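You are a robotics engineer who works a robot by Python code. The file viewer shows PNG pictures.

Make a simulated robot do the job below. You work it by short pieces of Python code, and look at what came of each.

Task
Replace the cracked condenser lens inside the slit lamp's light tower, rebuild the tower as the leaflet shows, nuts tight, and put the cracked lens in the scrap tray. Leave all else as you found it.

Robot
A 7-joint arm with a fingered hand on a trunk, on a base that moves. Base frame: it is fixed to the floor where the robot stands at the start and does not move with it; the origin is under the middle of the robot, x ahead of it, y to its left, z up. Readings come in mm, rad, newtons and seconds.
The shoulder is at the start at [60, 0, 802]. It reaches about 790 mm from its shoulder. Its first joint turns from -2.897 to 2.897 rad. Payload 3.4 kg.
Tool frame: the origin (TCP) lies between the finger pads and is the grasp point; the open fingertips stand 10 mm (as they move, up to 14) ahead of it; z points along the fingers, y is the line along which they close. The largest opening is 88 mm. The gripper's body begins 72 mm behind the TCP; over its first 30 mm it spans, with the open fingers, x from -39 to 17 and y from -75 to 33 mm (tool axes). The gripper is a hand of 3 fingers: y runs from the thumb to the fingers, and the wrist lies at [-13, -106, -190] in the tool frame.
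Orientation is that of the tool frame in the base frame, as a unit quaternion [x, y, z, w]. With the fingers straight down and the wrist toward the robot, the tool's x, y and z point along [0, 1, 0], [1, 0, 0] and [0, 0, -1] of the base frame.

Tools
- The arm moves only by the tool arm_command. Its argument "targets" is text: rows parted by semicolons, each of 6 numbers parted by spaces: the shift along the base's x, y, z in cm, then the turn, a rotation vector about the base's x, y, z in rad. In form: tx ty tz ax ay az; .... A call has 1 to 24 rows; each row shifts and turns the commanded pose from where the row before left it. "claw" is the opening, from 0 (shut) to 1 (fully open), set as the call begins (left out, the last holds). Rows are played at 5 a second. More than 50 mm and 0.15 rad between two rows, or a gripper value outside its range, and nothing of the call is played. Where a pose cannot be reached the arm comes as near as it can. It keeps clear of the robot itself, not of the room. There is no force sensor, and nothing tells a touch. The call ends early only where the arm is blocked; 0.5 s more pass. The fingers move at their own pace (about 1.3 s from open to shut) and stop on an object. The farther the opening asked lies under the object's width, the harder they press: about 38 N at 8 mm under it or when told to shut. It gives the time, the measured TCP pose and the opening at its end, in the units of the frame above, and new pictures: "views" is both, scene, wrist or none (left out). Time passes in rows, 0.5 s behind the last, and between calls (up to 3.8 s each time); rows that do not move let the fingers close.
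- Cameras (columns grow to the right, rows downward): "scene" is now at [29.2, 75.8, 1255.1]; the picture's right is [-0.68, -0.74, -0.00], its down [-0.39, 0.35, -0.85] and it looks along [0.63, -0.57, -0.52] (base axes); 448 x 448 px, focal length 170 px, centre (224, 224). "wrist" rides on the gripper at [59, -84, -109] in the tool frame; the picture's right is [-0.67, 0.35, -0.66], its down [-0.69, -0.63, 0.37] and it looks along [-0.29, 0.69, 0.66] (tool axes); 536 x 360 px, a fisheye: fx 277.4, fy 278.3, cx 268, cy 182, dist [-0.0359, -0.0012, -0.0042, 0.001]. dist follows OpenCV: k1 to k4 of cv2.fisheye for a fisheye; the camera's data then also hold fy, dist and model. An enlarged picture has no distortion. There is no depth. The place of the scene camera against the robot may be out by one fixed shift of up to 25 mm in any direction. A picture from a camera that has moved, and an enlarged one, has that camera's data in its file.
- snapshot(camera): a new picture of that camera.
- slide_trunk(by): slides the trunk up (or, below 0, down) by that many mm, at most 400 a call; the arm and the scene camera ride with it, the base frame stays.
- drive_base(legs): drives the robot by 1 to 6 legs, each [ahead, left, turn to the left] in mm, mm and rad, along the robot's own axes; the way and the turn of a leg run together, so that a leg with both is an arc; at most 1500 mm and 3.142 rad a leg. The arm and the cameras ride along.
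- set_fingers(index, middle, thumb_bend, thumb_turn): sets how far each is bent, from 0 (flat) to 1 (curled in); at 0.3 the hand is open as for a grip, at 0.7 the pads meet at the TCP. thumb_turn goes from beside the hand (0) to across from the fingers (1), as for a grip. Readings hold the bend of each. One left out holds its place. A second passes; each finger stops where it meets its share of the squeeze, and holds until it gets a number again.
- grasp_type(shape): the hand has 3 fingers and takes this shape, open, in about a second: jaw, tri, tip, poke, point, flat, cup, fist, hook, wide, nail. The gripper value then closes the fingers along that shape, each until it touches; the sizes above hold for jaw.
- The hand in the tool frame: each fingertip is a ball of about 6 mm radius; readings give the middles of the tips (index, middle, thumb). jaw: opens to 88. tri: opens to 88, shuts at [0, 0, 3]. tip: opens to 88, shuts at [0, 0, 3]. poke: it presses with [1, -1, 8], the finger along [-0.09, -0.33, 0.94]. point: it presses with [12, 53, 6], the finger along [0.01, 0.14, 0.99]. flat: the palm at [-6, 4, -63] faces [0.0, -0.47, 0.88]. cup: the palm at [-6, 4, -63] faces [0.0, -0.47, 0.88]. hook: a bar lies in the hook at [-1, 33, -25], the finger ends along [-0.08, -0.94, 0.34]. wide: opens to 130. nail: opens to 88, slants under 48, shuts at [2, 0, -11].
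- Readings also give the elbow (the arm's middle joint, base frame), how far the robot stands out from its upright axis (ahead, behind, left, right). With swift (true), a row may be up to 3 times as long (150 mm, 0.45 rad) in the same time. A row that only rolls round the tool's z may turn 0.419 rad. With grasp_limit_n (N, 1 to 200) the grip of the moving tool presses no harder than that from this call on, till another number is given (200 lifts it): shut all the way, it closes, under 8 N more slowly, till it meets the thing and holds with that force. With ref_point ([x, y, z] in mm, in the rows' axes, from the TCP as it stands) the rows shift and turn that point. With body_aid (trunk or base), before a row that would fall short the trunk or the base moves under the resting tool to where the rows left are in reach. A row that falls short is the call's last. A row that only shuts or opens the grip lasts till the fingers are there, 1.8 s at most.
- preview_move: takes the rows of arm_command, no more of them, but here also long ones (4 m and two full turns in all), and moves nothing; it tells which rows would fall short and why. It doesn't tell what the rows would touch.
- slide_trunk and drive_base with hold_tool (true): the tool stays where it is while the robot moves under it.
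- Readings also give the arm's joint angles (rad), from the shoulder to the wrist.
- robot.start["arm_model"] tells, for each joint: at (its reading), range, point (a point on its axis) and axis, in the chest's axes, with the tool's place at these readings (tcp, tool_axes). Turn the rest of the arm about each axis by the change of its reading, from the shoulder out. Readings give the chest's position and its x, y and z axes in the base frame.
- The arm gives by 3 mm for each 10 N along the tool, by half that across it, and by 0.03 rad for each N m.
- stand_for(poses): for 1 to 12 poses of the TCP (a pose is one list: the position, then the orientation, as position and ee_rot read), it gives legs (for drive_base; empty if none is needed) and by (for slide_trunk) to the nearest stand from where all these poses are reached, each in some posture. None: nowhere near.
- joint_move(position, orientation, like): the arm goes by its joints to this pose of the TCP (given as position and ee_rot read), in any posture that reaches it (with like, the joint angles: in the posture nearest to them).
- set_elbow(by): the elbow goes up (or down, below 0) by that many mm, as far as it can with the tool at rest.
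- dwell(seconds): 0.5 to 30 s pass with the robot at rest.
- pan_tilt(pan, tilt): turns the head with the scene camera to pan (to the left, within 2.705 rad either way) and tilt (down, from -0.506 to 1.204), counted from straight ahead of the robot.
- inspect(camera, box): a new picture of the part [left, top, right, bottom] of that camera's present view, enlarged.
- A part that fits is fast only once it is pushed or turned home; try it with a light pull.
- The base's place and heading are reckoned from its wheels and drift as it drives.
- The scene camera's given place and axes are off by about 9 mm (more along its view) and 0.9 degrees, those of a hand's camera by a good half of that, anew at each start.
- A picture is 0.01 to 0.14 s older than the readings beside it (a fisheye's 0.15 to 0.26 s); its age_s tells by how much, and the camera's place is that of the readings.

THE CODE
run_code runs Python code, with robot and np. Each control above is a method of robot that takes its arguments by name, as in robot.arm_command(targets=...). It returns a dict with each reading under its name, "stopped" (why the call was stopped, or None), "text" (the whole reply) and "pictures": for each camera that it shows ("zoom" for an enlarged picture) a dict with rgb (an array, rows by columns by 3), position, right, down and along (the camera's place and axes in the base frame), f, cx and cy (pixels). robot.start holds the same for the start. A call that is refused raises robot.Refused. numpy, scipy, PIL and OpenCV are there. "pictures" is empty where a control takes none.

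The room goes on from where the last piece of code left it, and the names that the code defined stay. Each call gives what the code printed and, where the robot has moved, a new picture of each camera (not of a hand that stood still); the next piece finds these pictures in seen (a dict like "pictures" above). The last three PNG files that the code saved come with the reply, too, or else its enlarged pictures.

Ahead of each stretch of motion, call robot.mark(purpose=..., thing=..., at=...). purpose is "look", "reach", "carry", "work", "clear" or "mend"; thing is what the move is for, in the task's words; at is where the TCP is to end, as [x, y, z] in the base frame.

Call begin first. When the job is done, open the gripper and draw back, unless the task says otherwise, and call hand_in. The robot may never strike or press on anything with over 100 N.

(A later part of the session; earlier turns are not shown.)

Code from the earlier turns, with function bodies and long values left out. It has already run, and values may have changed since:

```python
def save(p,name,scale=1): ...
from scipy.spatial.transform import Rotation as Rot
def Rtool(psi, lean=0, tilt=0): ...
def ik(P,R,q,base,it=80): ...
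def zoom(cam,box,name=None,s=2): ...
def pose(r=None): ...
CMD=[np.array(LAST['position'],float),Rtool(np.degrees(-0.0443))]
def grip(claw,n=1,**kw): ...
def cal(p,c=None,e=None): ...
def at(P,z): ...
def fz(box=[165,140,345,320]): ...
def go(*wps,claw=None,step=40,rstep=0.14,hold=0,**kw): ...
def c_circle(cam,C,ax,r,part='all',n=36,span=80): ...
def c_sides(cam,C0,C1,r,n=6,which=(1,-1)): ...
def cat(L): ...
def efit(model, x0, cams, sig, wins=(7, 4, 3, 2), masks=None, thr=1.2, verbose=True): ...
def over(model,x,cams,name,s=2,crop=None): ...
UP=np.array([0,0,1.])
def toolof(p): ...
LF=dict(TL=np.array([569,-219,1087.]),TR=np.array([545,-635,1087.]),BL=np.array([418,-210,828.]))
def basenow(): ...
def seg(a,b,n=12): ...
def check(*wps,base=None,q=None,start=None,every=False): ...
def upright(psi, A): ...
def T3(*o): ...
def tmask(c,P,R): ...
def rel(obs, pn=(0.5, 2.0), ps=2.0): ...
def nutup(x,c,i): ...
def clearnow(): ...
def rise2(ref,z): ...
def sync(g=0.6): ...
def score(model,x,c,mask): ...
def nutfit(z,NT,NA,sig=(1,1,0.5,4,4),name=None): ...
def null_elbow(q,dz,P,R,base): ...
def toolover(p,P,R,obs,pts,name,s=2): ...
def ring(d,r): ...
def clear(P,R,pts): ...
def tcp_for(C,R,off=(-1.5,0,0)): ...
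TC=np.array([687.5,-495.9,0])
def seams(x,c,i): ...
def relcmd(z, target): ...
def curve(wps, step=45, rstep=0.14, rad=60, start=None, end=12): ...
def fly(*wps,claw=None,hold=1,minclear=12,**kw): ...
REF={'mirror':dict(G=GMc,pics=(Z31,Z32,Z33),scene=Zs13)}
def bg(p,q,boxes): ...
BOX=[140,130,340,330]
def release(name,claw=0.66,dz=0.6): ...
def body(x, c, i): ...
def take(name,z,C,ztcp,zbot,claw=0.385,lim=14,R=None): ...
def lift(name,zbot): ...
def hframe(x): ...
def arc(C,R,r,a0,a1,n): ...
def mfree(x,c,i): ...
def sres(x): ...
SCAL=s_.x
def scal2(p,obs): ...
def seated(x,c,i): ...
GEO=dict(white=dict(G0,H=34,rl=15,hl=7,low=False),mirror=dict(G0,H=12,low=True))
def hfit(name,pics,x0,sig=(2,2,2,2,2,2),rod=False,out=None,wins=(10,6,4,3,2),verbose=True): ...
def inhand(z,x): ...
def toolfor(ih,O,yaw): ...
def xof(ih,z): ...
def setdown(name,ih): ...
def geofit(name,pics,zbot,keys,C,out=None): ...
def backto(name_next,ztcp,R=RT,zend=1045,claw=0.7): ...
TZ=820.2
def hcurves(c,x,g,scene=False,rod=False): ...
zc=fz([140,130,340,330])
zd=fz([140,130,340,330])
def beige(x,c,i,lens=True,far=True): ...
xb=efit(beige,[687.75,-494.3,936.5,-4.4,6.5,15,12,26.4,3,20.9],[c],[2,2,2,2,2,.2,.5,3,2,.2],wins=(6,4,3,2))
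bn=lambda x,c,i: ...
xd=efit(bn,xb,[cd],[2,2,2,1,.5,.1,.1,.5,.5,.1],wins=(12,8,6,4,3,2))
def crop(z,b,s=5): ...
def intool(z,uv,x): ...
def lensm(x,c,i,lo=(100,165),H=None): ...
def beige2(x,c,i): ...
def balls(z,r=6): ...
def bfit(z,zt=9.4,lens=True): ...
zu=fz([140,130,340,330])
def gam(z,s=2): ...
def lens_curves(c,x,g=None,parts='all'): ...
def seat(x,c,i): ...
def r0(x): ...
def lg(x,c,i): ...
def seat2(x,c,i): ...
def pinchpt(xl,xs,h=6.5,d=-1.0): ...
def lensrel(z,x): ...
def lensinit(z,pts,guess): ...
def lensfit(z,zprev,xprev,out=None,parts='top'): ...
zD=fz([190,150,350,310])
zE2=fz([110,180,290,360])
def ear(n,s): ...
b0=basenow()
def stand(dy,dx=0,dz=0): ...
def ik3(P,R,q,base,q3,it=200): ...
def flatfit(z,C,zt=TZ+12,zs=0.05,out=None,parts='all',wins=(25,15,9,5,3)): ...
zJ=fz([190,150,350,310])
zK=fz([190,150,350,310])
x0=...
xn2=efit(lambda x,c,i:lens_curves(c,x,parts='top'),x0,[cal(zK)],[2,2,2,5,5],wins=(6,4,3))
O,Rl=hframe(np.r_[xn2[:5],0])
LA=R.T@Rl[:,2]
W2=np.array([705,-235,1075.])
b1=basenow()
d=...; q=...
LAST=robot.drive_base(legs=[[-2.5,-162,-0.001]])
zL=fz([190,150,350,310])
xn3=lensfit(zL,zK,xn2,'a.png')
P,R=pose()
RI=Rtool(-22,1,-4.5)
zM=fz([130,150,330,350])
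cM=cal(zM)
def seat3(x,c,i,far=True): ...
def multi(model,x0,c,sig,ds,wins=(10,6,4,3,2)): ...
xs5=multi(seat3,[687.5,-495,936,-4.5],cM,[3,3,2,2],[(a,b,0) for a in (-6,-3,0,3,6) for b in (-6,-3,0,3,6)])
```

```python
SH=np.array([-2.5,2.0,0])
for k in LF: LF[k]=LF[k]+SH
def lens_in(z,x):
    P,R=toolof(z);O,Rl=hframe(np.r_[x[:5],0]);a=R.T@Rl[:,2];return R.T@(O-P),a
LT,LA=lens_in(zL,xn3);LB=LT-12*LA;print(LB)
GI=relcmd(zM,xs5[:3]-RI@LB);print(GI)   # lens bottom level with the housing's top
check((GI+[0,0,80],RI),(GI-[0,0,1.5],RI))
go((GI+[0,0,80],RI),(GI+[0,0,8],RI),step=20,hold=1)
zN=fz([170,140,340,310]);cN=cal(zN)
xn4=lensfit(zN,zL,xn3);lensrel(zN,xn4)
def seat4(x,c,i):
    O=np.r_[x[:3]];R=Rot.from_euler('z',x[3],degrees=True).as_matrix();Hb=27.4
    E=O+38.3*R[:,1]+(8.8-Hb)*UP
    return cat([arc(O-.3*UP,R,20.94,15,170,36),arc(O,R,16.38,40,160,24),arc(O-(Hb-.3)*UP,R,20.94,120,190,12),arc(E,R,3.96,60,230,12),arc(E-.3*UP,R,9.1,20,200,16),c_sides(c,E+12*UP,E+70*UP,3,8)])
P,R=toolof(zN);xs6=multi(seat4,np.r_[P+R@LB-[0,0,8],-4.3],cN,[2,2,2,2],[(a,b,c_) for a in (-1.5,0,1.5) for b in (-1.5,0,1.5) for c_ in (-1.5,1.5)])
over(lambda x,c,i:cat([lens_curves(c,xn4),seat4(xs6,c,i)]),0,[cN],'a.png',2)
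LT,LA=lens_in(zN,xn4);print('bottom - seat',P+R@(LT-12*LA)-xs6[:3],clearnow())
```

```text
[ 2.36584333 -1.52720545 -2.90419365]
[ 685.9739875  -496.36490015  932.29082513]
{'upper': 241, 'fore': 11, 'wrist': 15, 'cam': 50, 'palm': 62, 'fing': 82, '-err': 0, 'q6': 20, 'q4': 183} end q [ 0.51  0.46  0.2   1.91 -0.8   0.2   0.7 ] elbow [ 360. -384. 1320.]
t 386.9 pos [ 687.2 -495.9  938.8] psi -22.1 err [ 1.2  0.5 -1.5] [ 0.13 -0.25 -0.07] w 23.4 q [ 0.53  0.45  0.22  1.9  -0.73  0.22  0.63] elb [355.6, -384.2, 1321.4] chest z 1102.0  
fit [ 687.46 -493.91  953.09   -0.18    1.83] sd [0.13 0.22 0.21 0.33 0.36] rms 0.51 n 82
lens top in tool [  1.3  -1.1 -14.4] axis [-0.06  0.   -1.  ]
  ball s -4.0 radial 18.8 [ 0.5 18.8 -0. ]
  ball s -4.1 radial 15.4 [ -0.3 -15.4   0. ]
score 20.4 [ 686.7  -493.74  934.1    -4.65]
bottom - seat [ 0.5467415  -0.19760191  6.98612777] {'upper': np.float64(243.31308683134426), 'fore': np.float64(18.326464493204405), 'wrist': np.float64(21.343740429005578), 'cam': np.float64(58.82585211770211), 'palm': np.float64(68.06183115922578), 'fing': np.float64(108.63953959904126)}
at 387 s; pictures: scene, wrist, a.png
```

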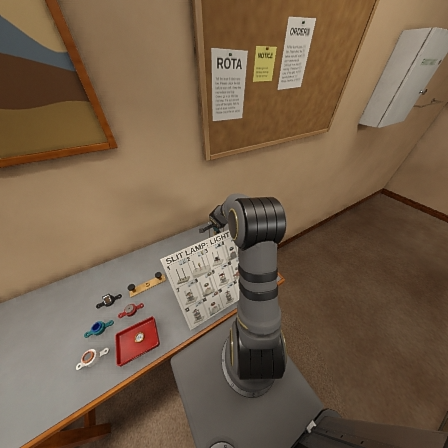

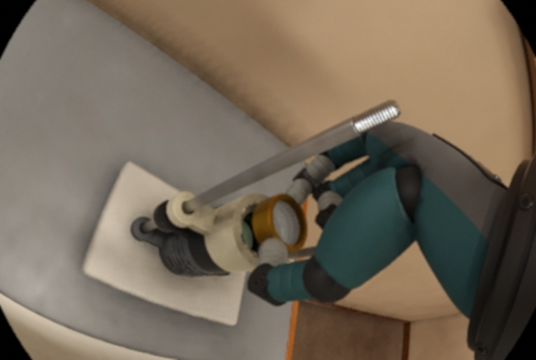

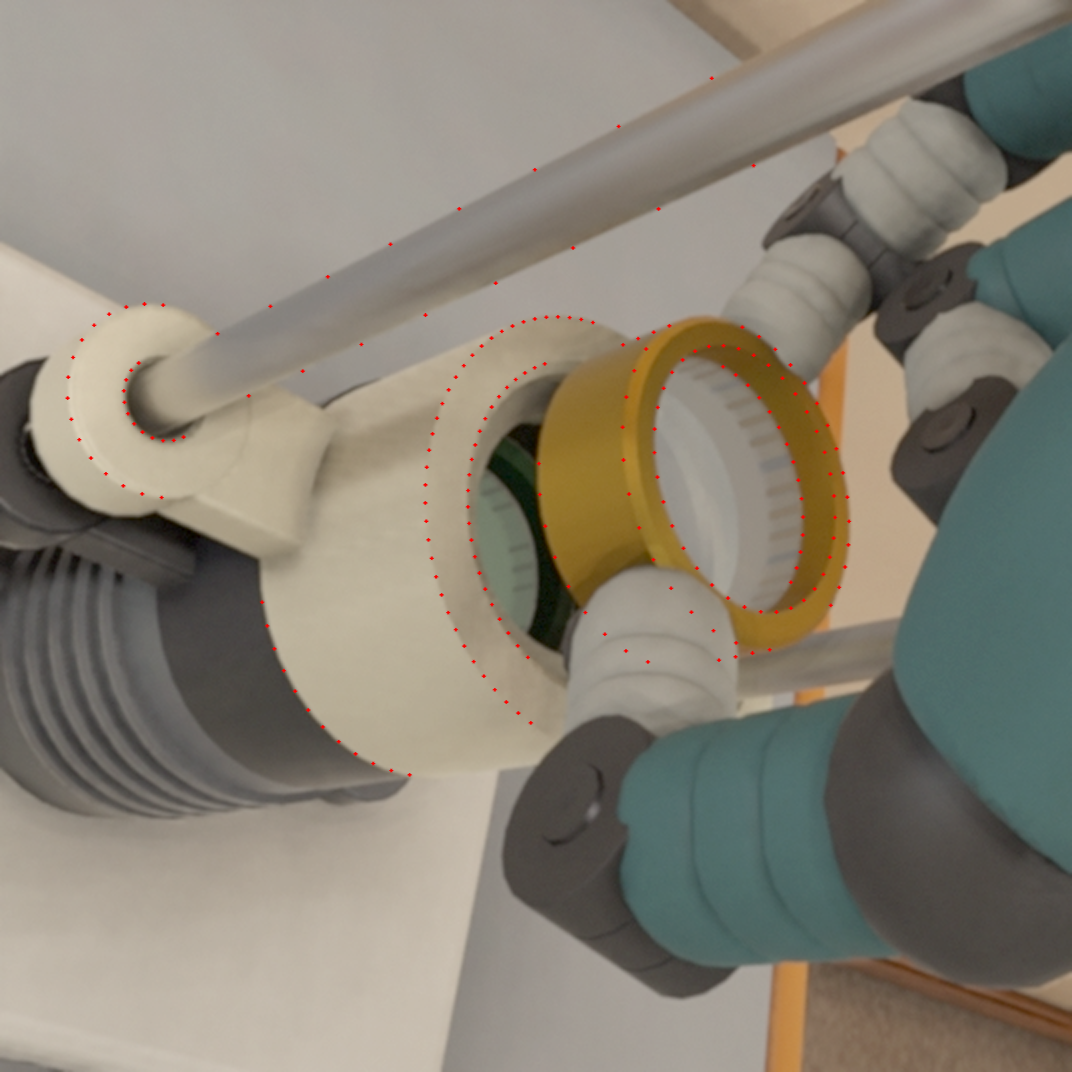

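```python
GI2=CMD[0]+[-0.4,0.15,-9.0]
go((GI2,RI,3),hold=1)
zO=fz([170,140,340,310]);cO=cal(zO)
xn5=lensfit(zO,zN,xn4);lensrel(zO,xn5)
P,R=toolof(zO);xs7=multi(seat4,np.r_[P+R@LB+[0,0,1],-4.5],cO,[2,2,2,2],[(a,b,c_) for a in (-1,1) for b in (-1,1) for c_ in (-1,1)])
over(lambda x,c,i:cat([lens_curves(c,xn5),seat4(xs7,c,i)]),0,[cO],'a.png',2)
LT,LA=lens_in(zO,xn5);print('bottom - seat',P+R@(LT-12*LA)-xs7[:3],clearnow(),LAST['fingertips'])
```

```text
t 388.4 pos [ 687.6 -496.3  931.2] psi -22.0 err [ 2.  -0.1 -0.1] [ 0.26 -0.44  0.03] w 24.0 q [ 0.49  0.46  0.18  1.9  -0.75  0.19  0.66] elb [358.9, -381.6, 1320.0] chest z 1102.0  
fit [ 686.04 -491.77  947.99    2.39    0.76] sd [0.15 0.25 0.23 0.34 0.36] rms 0.59 n 84
lens top in tool [  0.9  -1.  -14.8] axis [-0.09  0.   -1.  ]
  ball s -4.4 radial 18.7 [ 0.8 18.7  0. ]
  ball s -5.7 radial 15.5 [ -1.1 -15.4   0. ]
score 20.8 [ 686.16 -492.08  938.07   -4.19]
bottom - seat [-0.21035017  0.59299251 -2.07633819] {'upper': np.float64(240.57925559738965), 'fore': np.float64(11.925446867992363), 'wrist': np.float64(16.32973741248677), 'cam': np.float64(62.22945686917882), 'palm': np.float64(71.0565385493701), 'fing': np.float64(112.65740573666149)} [[2.1, 17.7, -10.4], [-7.0, -1.8, -49.5], [0.3, -19.8, -10.4]]
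at 388 s; pictures: scene, wrist, a.png
```

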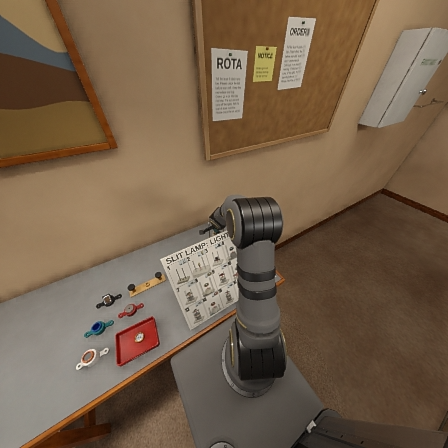

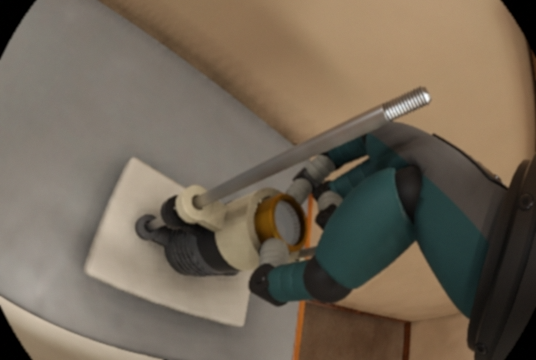

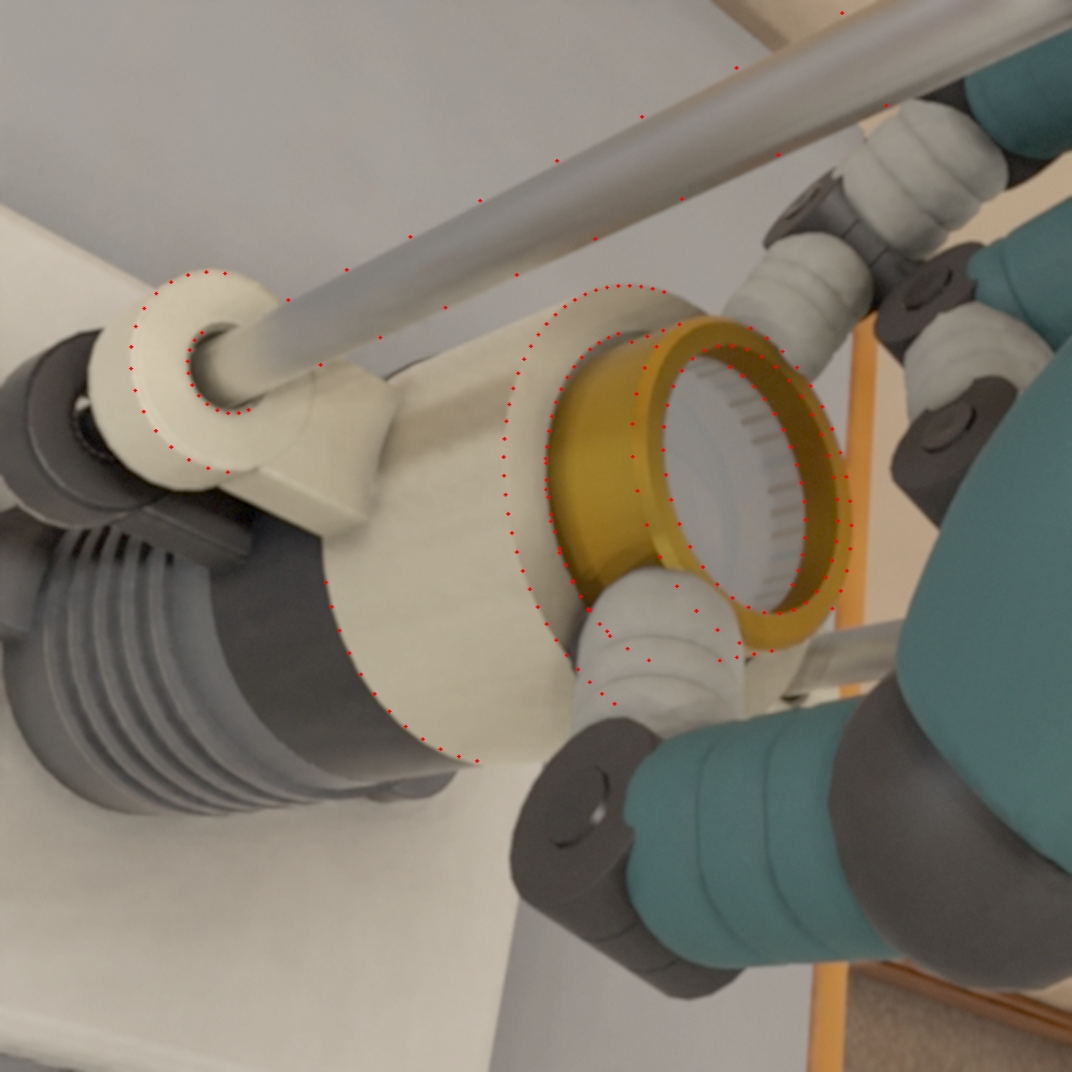

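```python
robot.mark(purpose='clear',thing='new condenser lens',at=[687,-495,1050])
grip(0.46,n=2)
go((GI2+[0,0,22],RI,10),hold=1)
zP=fz([160,150,330,320]);cP=cal(zP);P,R=toolof(zP)
xs8=multi(seat4,np.r_[P+R@LB-[0,0,20],-4.5],cP,[2,2,2,2],[(a,b,c_) for a in (-1,1) for b in (-1,1) for c_ in (-1.5,1.5)])
xn6=multi(lambda x,c,i:lens_curves(c,x,parts='top'),np.r_[xs8[:3]+[0,0,8],0,0],cP,[1,1,1,3,3],[(0,0,0),(0,0,1),(0,0,-1)])
over(lambda x,c,i:cat([lens_curves(c,xn6,parts='top'),seat4(xs8,c,i)]),0,[cP],'a.png',2);print('new: top - seat',xn6[:3]-xs8[:3])
# the same measure on the old lens as found
for z,x0 in ((zd,xd),(zc,xb)):
    c=cal(z);a=multi(seat4,np.r_[x0[:4]],c,[2,2,2,2],[(0,0,0),(0,0,1.5),(0,0,-1.5)]);b=multi(lambda x,c,i:lens_curves(c,x,parts='top'),np.r_[a[:3]+[0,0,8],0,0],c,[1,1,1,3,3],[(0,0,0),(0,0,1),(0,0,-1)]);print('old: top - seat',b[:3]-a[:3])
```

```text
t 389.9 pos [ 687.5 -495.2  931.5] psi -22.0 err [1.9 1.  0.2] [ 0.2  -0.34  0.03] w 41.6 q [ 0.49  0.47  0.18  1.91 -0.75  0.19  0.66] elb [361.2, -385.5, 1322.4] chest z 1101.9  
t 391.1 pos [ 686.  -495.3  952.9] psi -22.0 err [ 0.4  0.9 -0.4] [ 0.2  -0.34  0.03] w 41.4 q [ 0.57  0.42  0.27  1.9  -0.69  0.25  0.58] elb [347.3, -384.5, 1325.0] chest z 1102.0  
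score 19.9 [ 687.17 -493.27  939.     -4.29]
score 22.7 [ 687.51 -493.82  946.56   -0.2    -0.17]
new: top - seat [ 0.33726171 -0.54869398  7.56179971]
score 20.8 [ 686.51 -495.43  935.56   -4.51]
score 23.1 [ 686.3  -495.29  943.68   -0.06   -0.37]
old: top - seat [-0.21113711  0.13777729  8.12092143]
score 22.9 [ 687.72 -494.14  937.52   -4.58]
score 24.1 [ 687.42 -493.89  945.85   -0.41   -0.52]
old: top - seat [-0.29934291  0.25292946  8.3283059 ]
at 391 s; pictures: scene, wrist, a.png
```

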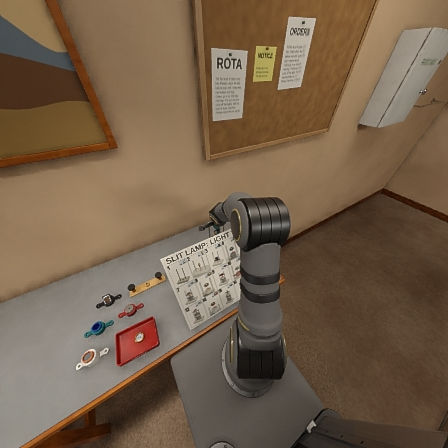

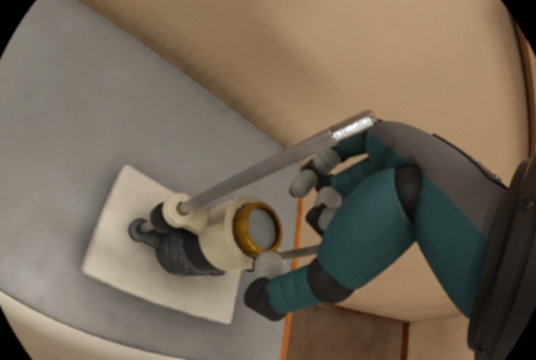

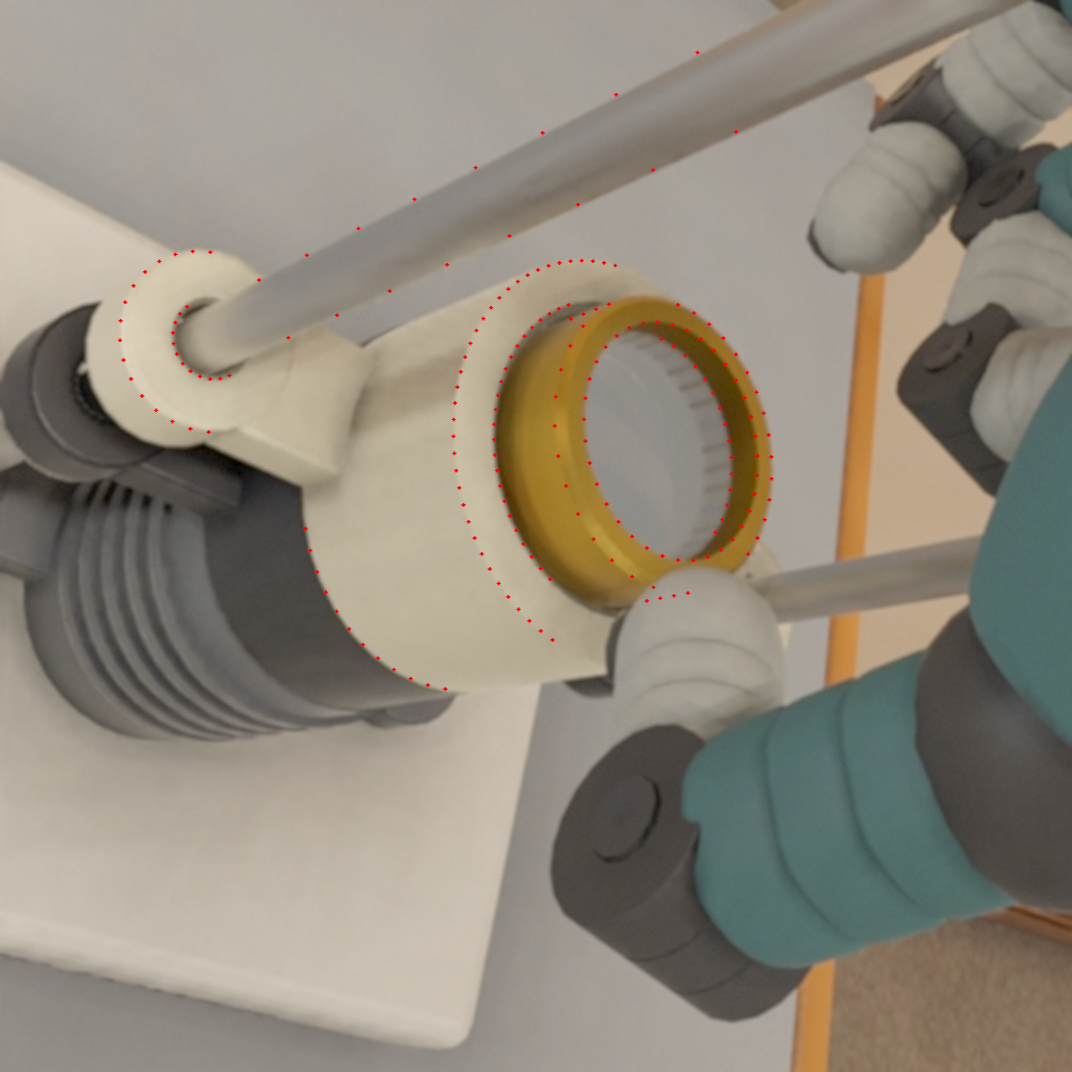

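```python
TC=np.array([686.4,-493.6,0.])
def approach(name,R,h,path=None):
    x=REF[name]['x'].copy();x[:3]+=SH;G=tcp_for(at(x[:3],TZ),R,off=(-1.8,-0.3,h))
    robot.mark(purpose='reach',thing=name+' housing',at=list(G));return x,G
RR_=Rtool(-4.7,0,-3)
xr0,G=approach('red',RR_,11.5)
fly((at(CMD[0],1062),RI),([690,-400,1075],Rtool(-12)),([690,-130,1070],RR_),([(690+2*G[0])/3,-70,1030],RR_),(G+[0,0,90],RR_),(G+[0,0,48],RR_))
LAST=robot.grasp_type(shape='jaw');print(LAST['fingertips'])
zQ=fz([110,130,340,360]);xr1=hfit('red',[zQ],xr0,sig=(3,3,1,.05,.05,2),out='a.png',wins=(16,10,6,4,3,2));print(toolof(zQ)[0],CMD[0])
```

```text
path 18 {'upper': 203, 'fore': 48, 'wrist': 40, 'cam': 50, 'palm': 61, 'fing': 65, 'reach': 99}
t 395.3 pos [612.2 -41.1 876.5] psi -4.6 err [ 2.1  1.6 -3.1] [-0.08  0.04  0.08] w 41.4 q [-0.35  0.69  0.56  1.89 -1.5   0.8   1.97] elb [403.8, -237.0, 1283.5] chest z 1102.3  
[[4.8, 48.2, 2.8], [-9.0, 45.5, 4.2], [1.2, -48.7, 1.6]]
red score 23.9 [610.91 -43.79 818.62   0.01  -0.    -4.9 ] in tool [ 0.54 -0.06 59.3 ]
[611.27388605 -41.12085034 877.86455873] [610.0574144  -42.66881936 879.59003493]
at 396 s; pictures: scene, wrist, a.png
```

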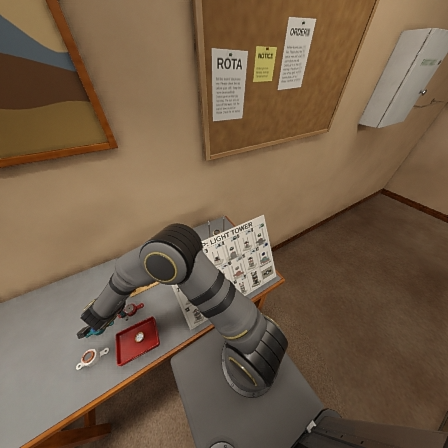

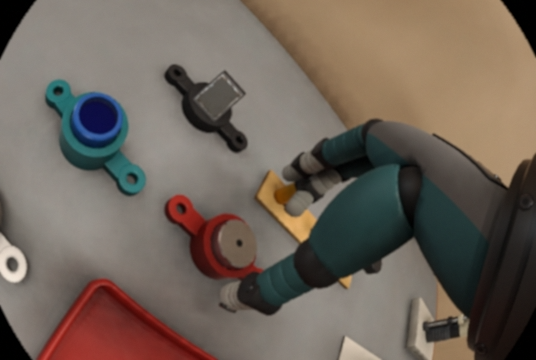

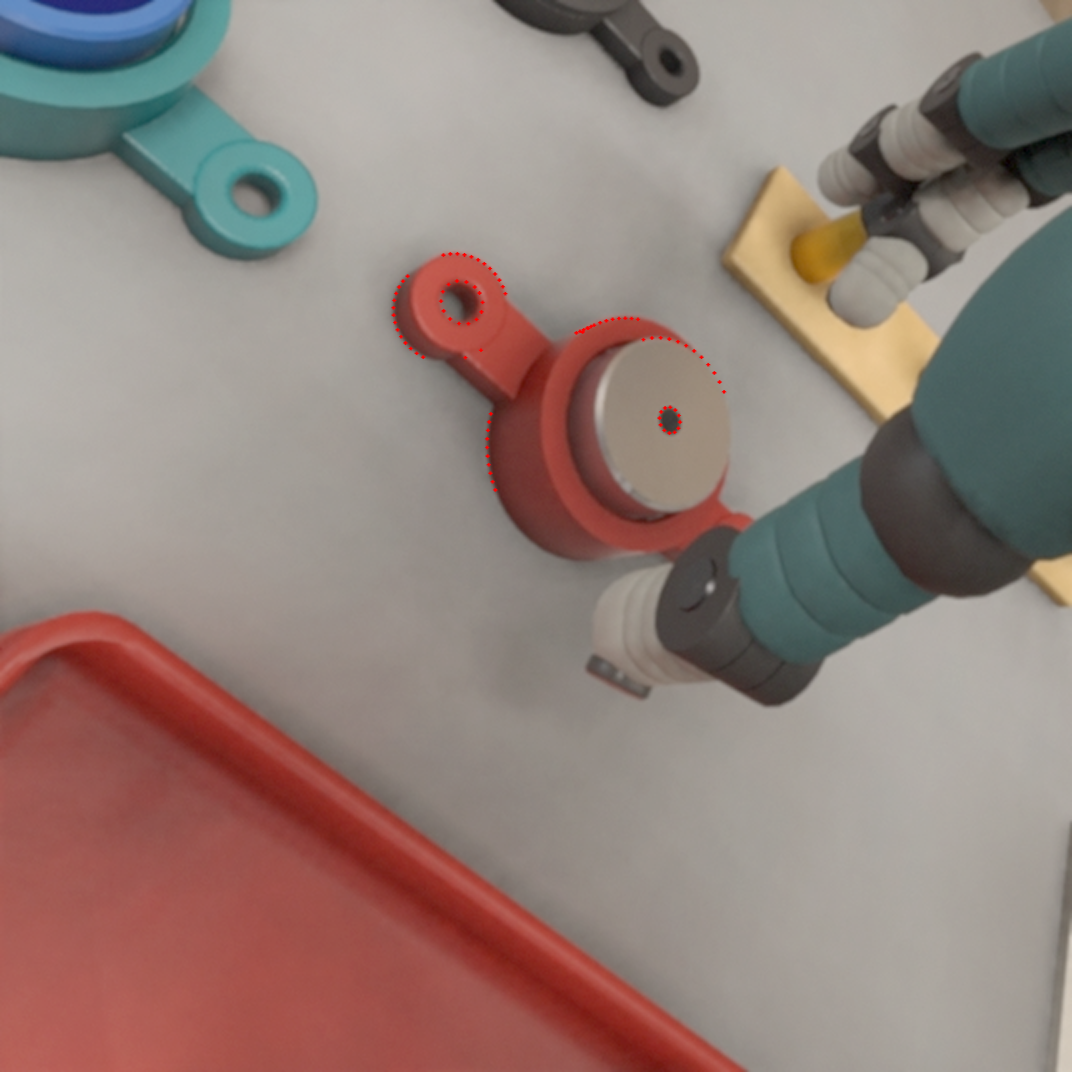

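```python
def pickup(name,z,x,h,R,claw=0.375,lim=14,offy=-0.3):
    G=relcmd(z,tcp_for(x[:3],R,off=(-1.8,offy,h)));print('G',G.round(1))
    go((G+[0,0,14],R),(G,R,7),step=20,hold=1,claw=0.66)
    z1=fz(BOX);P,Rt=toolof(z1);x1=hfit(name,[z1],np.r_[P+Rt@[-1.8,offy,h],0,0,x[5]],sig=(2,2,2,.05,.05,1))
    grip(claw,n=4,grasp_limit_n=lim);print(LAST['fingertips'])
    robot.mark(purpose='carry',thing=name+' housing',at=[TC[0],TC[1],960])
    go((G+[0,0,22],R,10),hold=1)
    z2=fz(BOX);x2=hfit(name,[z2],xof(inhand(z1,x1),z2),sig=(1.5,1.5,1.5,3,3,2),out='a.png');print(LAST['fingertips'])
    return z2,x2,inhand(z2,x2)
RR_=Rtool(-4.9,0,-3)
zR,xr2,ihr=pickup('red',zQ,xr1,11.6,RR_)
```

```text
G [610.2 -43.  831.8]
t 397.8 pos [613.2 -42.  831.3] psi -4.7 err [ 3.   1.  -0.5] [-0.16  0.13  0.19] w 59.4 q [-0.38  0.83  0.51  1.86 -1.64  0.79  2.1 ] elb [424.5, -223.2, 1255.7] chest z 1101.9  
red score 23.4 [611.27 -45.27 818.33   0.    -0.    -4.99] in tool [-1.77 -0.94 13.2 ]
t 400.0 pos [610.6 -42.3 830.4] psi -4.8 err [ 0.4  0.7 -1.4] [-0.08  0.04  0.12] w 35.5 q [-0.38  0.83  0.51  1.86 -1.65  0.8   2.11] elb [424.5, -223.2, 1255.7] chest z 1101.9  
[[5.4, 23.2, 2.9], [-10.4, 24.4, 2.9], [0.3, -25.0, 1.8]]
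t 401.7 pos [612.6 -40.6 853.1] psi -4.6 err [ 2.4  2.4 -0.7] [-0.07  0.21  0.27] w 33.0 q [-0.36  0.77  0.54  1.87 -1.58  0.8   2.04] elb [416.6, -230.2, 1270.3] chest z 1101.9  
red score 23.6 [612.23 -43.79 841.3    2.06   1.1   -2.97] in tool [-1.97  0.98 11.92]
[[5.0, 22.9, 3.5], [-8.7, 23.2, 3.2], [-0.1, -24.4, 2.8]]
at 402 s; pictures: scene, wrist, a.png
```

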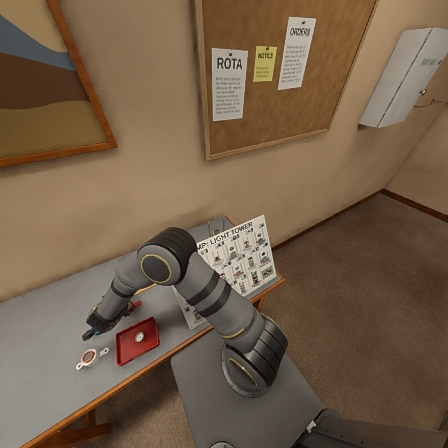

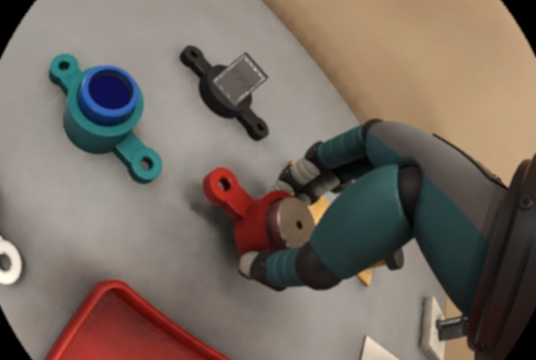

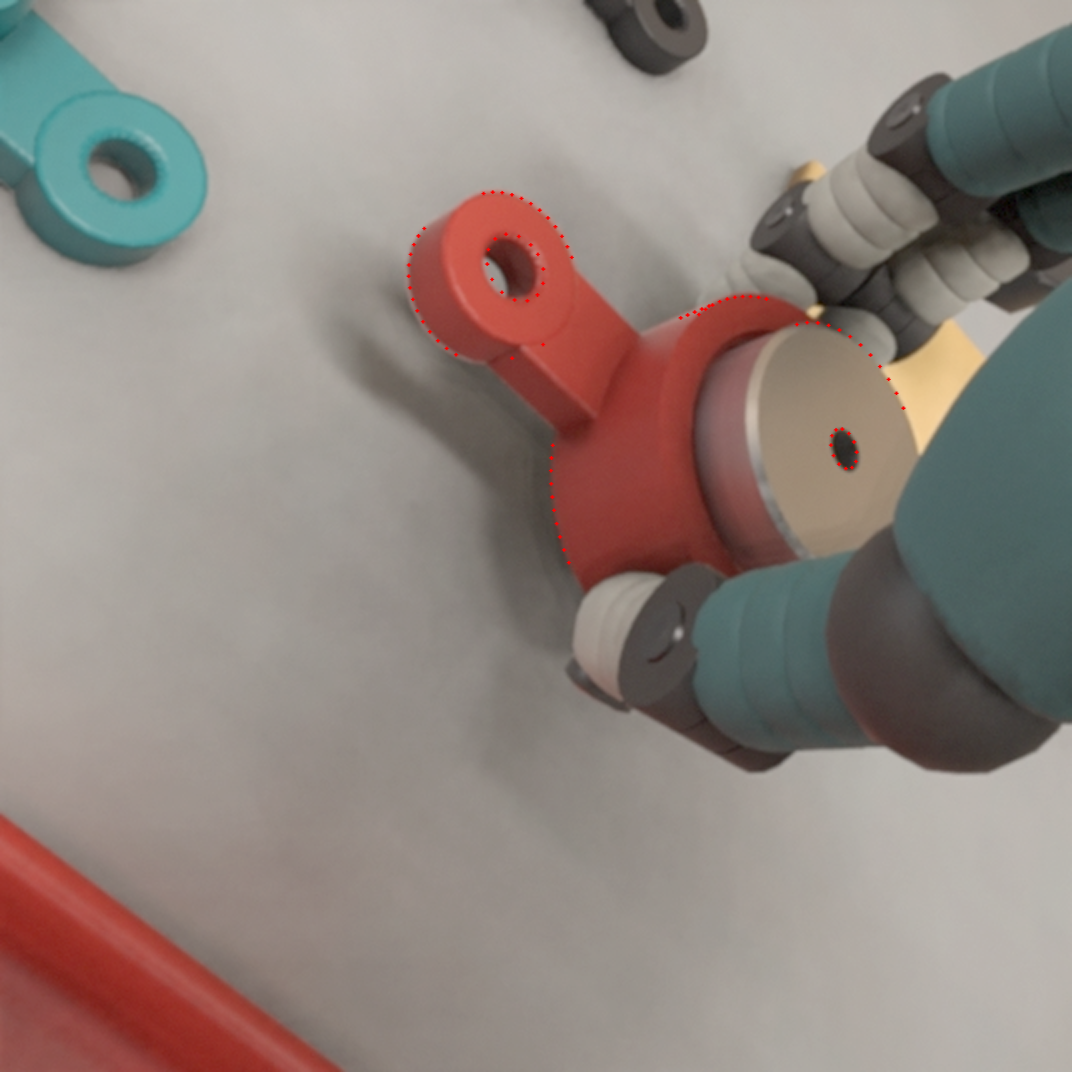

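```python
TYR=-4.5
def tohover(name,ih,gap=6.5):
    P,R=toolfor(ih,at(TC,1028.5+gap),TYR);P0=CMD[0]
    fly((P0+[0,0,70],CMD[1]),([(690+2*P0[0])/3,max(P0[1]-25,-70),1035],R),([690,-130,P[2]+35],R),(P+[2,25,35],R),(P,R),step=42)
    z=fz(BOX);s=zoom('scene',[198,198,236,236]);x=hfit(name,[z],xof(ih,z),sig=(1.5,1.5,1.5,3,3,2));return z,s,x
zS,sS,xr3=tohover('red',ihr)
save(gam(zS),'a.png');save(gam(sS),'b.png');print(toolof(zS)[0],CMD[0])
```

```text
path 17 {'upper': 203, 'fore': 109, 'wrist': 75, 'cam': 63, 'palm': 84, 'fing': 64, 'reach': 99}
t 405.9 pos [ 685.4 -489.9 1045.8] psi -6.1 err [-0.2  0.7 -0.9] [ 0.08 -0.16  0.15] w 35.7 q [ 0.96  0.28  0.63  1.82 -0.04  0.45 -0.32] elb [300.9, -385.0, 1345.3] chest z 1101.1  
red score 23.7 [ 684.83 -492.34 1035.78    2.2    -0.01   -3.63] in tool [-2.1  -0.27 11.63]
[ 685.29704238 -489.42883675 1047.22240986] [ 685.62379663 -490.63956422 1046.72404706]
at 406 s; pictures: scene, wrist, a.png, b.png
```

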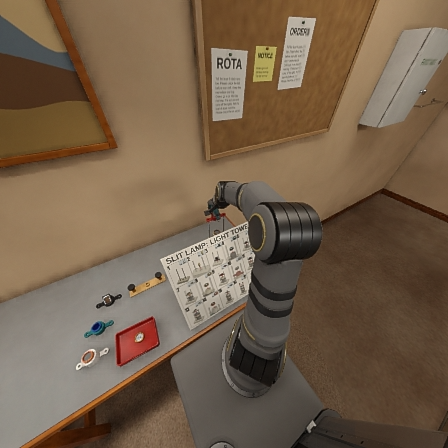

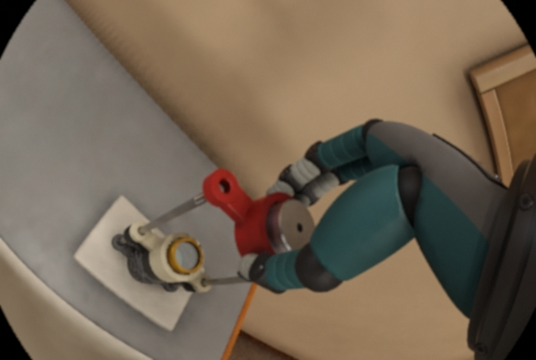

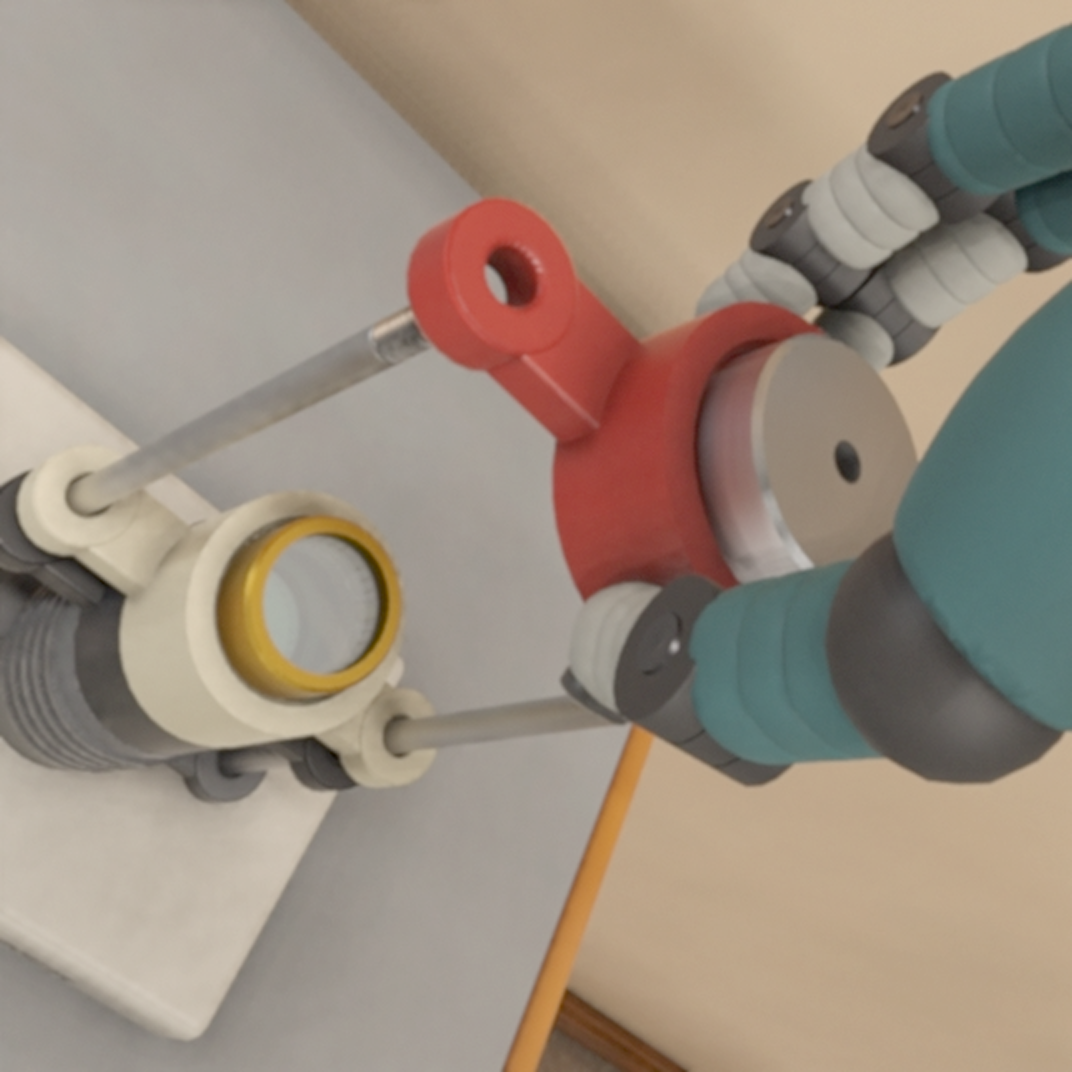

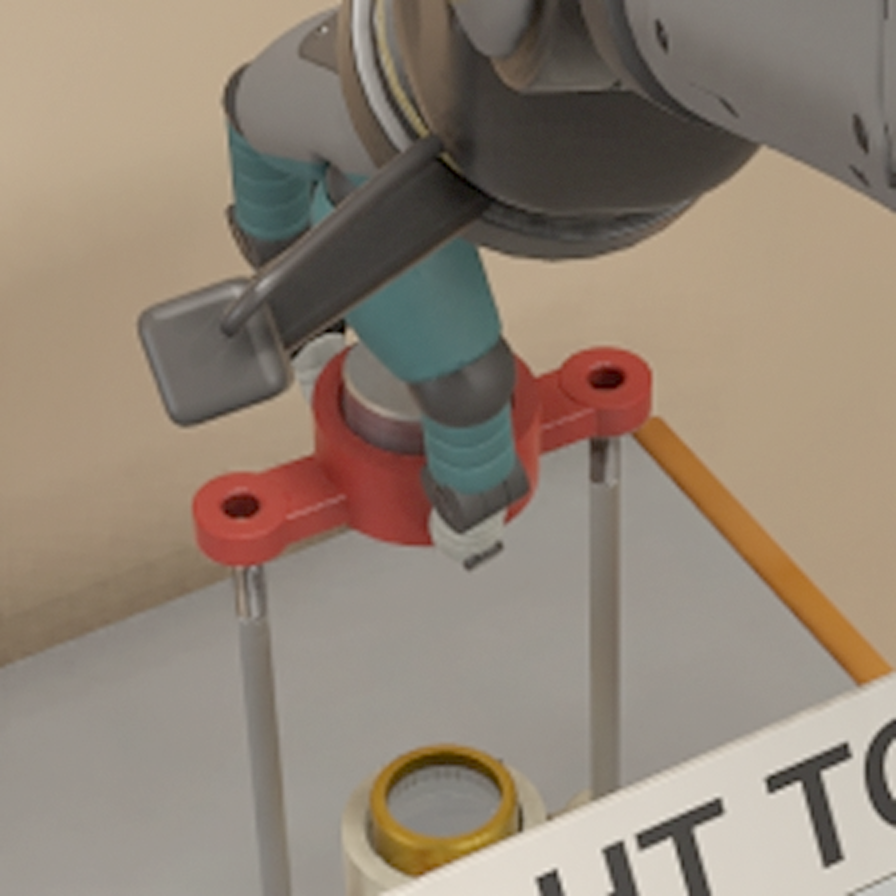

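```python
ZT=dict(thr=80.5,tip=92.5)
def tower(x,c,scene,top,rodlo=None):
    # x: axis x,y, z of the beige top, yaw, offset of the top housing (2), scene shift (2)
    O=np.r_[x[:3]];R=Rot.from_euler('z',x[3],degrees=True).as_matrix();EL=O+38.3*R[:,1];ER=O-38.3*R[:,1];B=O+[x[4],x[5],top['z']];L=[]
    lo=top['z']-top['H']+8.8+14
    if scene:
        L+=[c_sides(c,EL+max(lo,15)*UP,EL+(ZT['thr']-2)*UP,3,8),c_sides(c,ER+max(lo,25)*UP,ER+(ZT['thr']-2)*UP,3,8),c_circle(c,EL+ZT['thr']*UP,UP,3,'near',10,45),c_circle(c,ER+ZT['thr']*UP,UP,3,'near',10,45)]
        if top.get('ri'): L+=[c_circle(c,B+top['hl']*UP,UP,top['ri'],'all',20)]
        if top.get('rp'): L+=[c_circle(c,B+top['hl']*UP,UP,top['rp'],'all',8)]
    else:
        L+=[c_sides(c,EL+lo*UP,EL+(ZT['thr']-2)*UP,3,12),c_circle(c,EL+ZT['thr']*UP,UP,3,'far',10,40)]
        if lo<top.get('rmax',30): L+=[c_sides(c,ER+lo*UP,ER+top.get('rmax',32)*UP,3,8)]
        Eb=B+38.3*R[:,1]+(8.8-top['H'])*UP;Eb2=B-38.3*R[:,1]+(8.8-top['H'])*UP
        L+=[arc(B-.3*UP,R,20.94,30,top.get('a1',210),26),arc(B-(top['H']-.3)*UP,R,20.94,120,190,10),arc(Eb-.3*UP,R,9.1,20,200,14),arc(Eb,R,3.96,60,230,8)]
        if top.get('e2',True): L+=[arc(Eb2,R,3.96,60,230,8),arc(Eb2-.3*UP,R,9.1,170,250,6)]
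        if top.get('ri'): L+=[c_circle(c,B+top['hl']*UP,UP,top['ri'],'all',24)]
        if top.get('rp'): L+=[c_circle(c,B+top['hl']*UP,UP,top['rp'],'all',10)]
    return cat(L)
TOPS=dict(beige=dict(z=0,H=27.4,ri=12.05,hl=8.1))
def align(name,z,s,xp,top,t0=None,free=False,out='a.png',curves=None):
    cw=cal(z);cs=cal(s,SCAL);top=TOPS[top];pc=curves or (lambda c,x,sc:hcurves(c,x,GEO[name],scene=sc))
    P=toolof(z)[0]-z['cmd'][0]
    t0=np.r_[TC[:2],936,TYR,0,0] if t0 is None else t0
    t=multi(lambda x,c,i:tower(x,c,False,top),t0,cw,[3,3,2,1.5,.4,.4],[(a,b,c_) for a in (-1.5,1.5) for b in (-1.5,1.5) for c_ in (-2,0,2)])
    def m(x,c,i):
        A=cat([tower(x[:6],c,i==1,top),pc(c,x[6:12],i==1)])
        return (A[0]+x[12]*cs['right']+x[13]*cs['down'],A[1]) if i==1 else A
    best=None
    for du in np.arange(-12,12.1,1):
        for dv in np.arange(-12,12.1,1):
            sc=score(lambda x,c,i:m(x,c,1),np.r_[t,xp,du,dv],cs,None)
            if best is None or sc>best[0]: best=(sc,du,dv)
    x=efit(m,np.r_[t,xp,best[1:]],[cw,cs],[2,2,2,1,.4,.4,1.5,1.5,1.5,3,3,2,3,3],wins=(6,4,3,2))
    over(m,x,[cw,cs],out,1.7)
    O,R=hframe(x[6:12]);T=x[:3];e=Rot.from_euler('z',x[3],degrees=True).as_matrix()[:,1]
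    dl=O+38.3*R[:,1]-T-38.3*e;dr=O-38.3*R[:,1]-T+38.3*e
    print('left hole - rod',dl[:2].round(2),'gap',round(dl[2]-ZT['tip'],1),'| right',dr[:2].round(2),'gap',round(dr[2]-ZT['tip'],1),'| yaw',round(x[11]-x[3],2),'tilt',x[9:11].round(1))
    return x
xa=align('red',zS,sS,xr3,'beige')
```

```text
score 23.2 [ 686.37 -493.72  938.51   -4.62   -0.11    0.14]
fit [ 686.34 -493.66  938.32   -4.49    0.      0.01  684.46 -492.12 1035.72    3.92    2.15   -3.42    0.25    0.63] sd [0.12 0.09 0.19 0.08 0.1  0.08 0.16 0.1  0.15 0.28 0.45 0.17 0.06 0.05] rms 0.68 n 368
left hole - rod [-2.57  1.56] gap 6.4 | right [-1.18  1.52] gap 3.5 | yaw 1.07 tilt [3.9 2.1]
at 406 s; pictures: a.png
```

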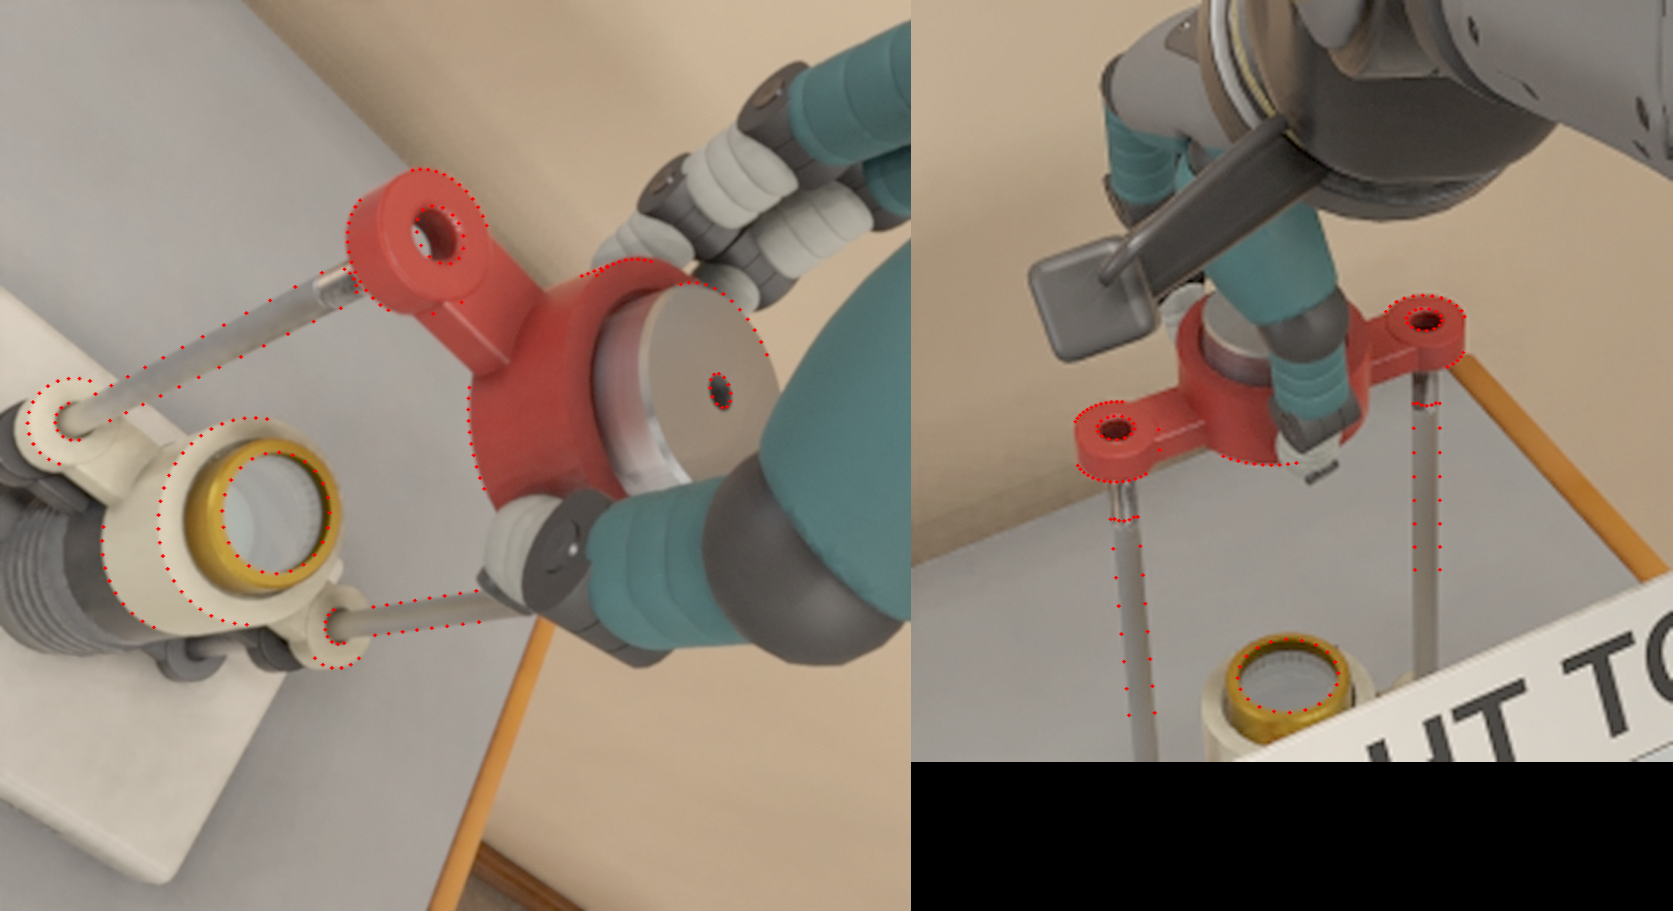

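```python
def ringtip(x,c,i):
    O=np.r_[x[:3]];R=Rot.from_euler('z',x[3],degrees=True).as_matrix();EL=O+38.3*R[:,1]
    old=ZT['thr'];ZT['thr']=x[6];A=tower(x[:6],c,False,dict(z=0,H=27.4));ZT['thr']=old
    return cat([A,c_circle(c,EL+(x[7]-.5)*UP,UP,2.6,'far',14,55)])
for z,x0 in ((zM,xs5),(zc,xb[:4]),(zE2,np.r_[686,-494.5,935,-4.5]),(zu,np.r_[687.6,-495.2,936.7,-4.5])):
    x=multi(ringtip,np.r_[x0[:4],0,0,80.5,92.5],cal(z),[2,2,2,1.5,.4,.4,3,3],[(0,0,0),(1,1,1),(-1,-1,-1),(1,-1,0),(-1,1,0)],wins=(8,6,4,3,2))
over(ringtip,x,[cal(z)],'a.png',2)
```

```text
score 22.1 [ 685.1  -493.31  934.6    -4.19   -0.37   -0.13   76.99   88.67]
score 19.1 [ 688.   -494.58  938.03   -4.51   -0.47    0.65   79.28   90.53]
score 23.0 [ 686.96 -496.08  934.92   -4.46   -0.52    0.13   75.61   88.65]
score 22.0 [ 687.94 -495.57  935.76   -4.63    0.04    0.07   80.5    89.95]
at 406 s; pictures: a.png
```

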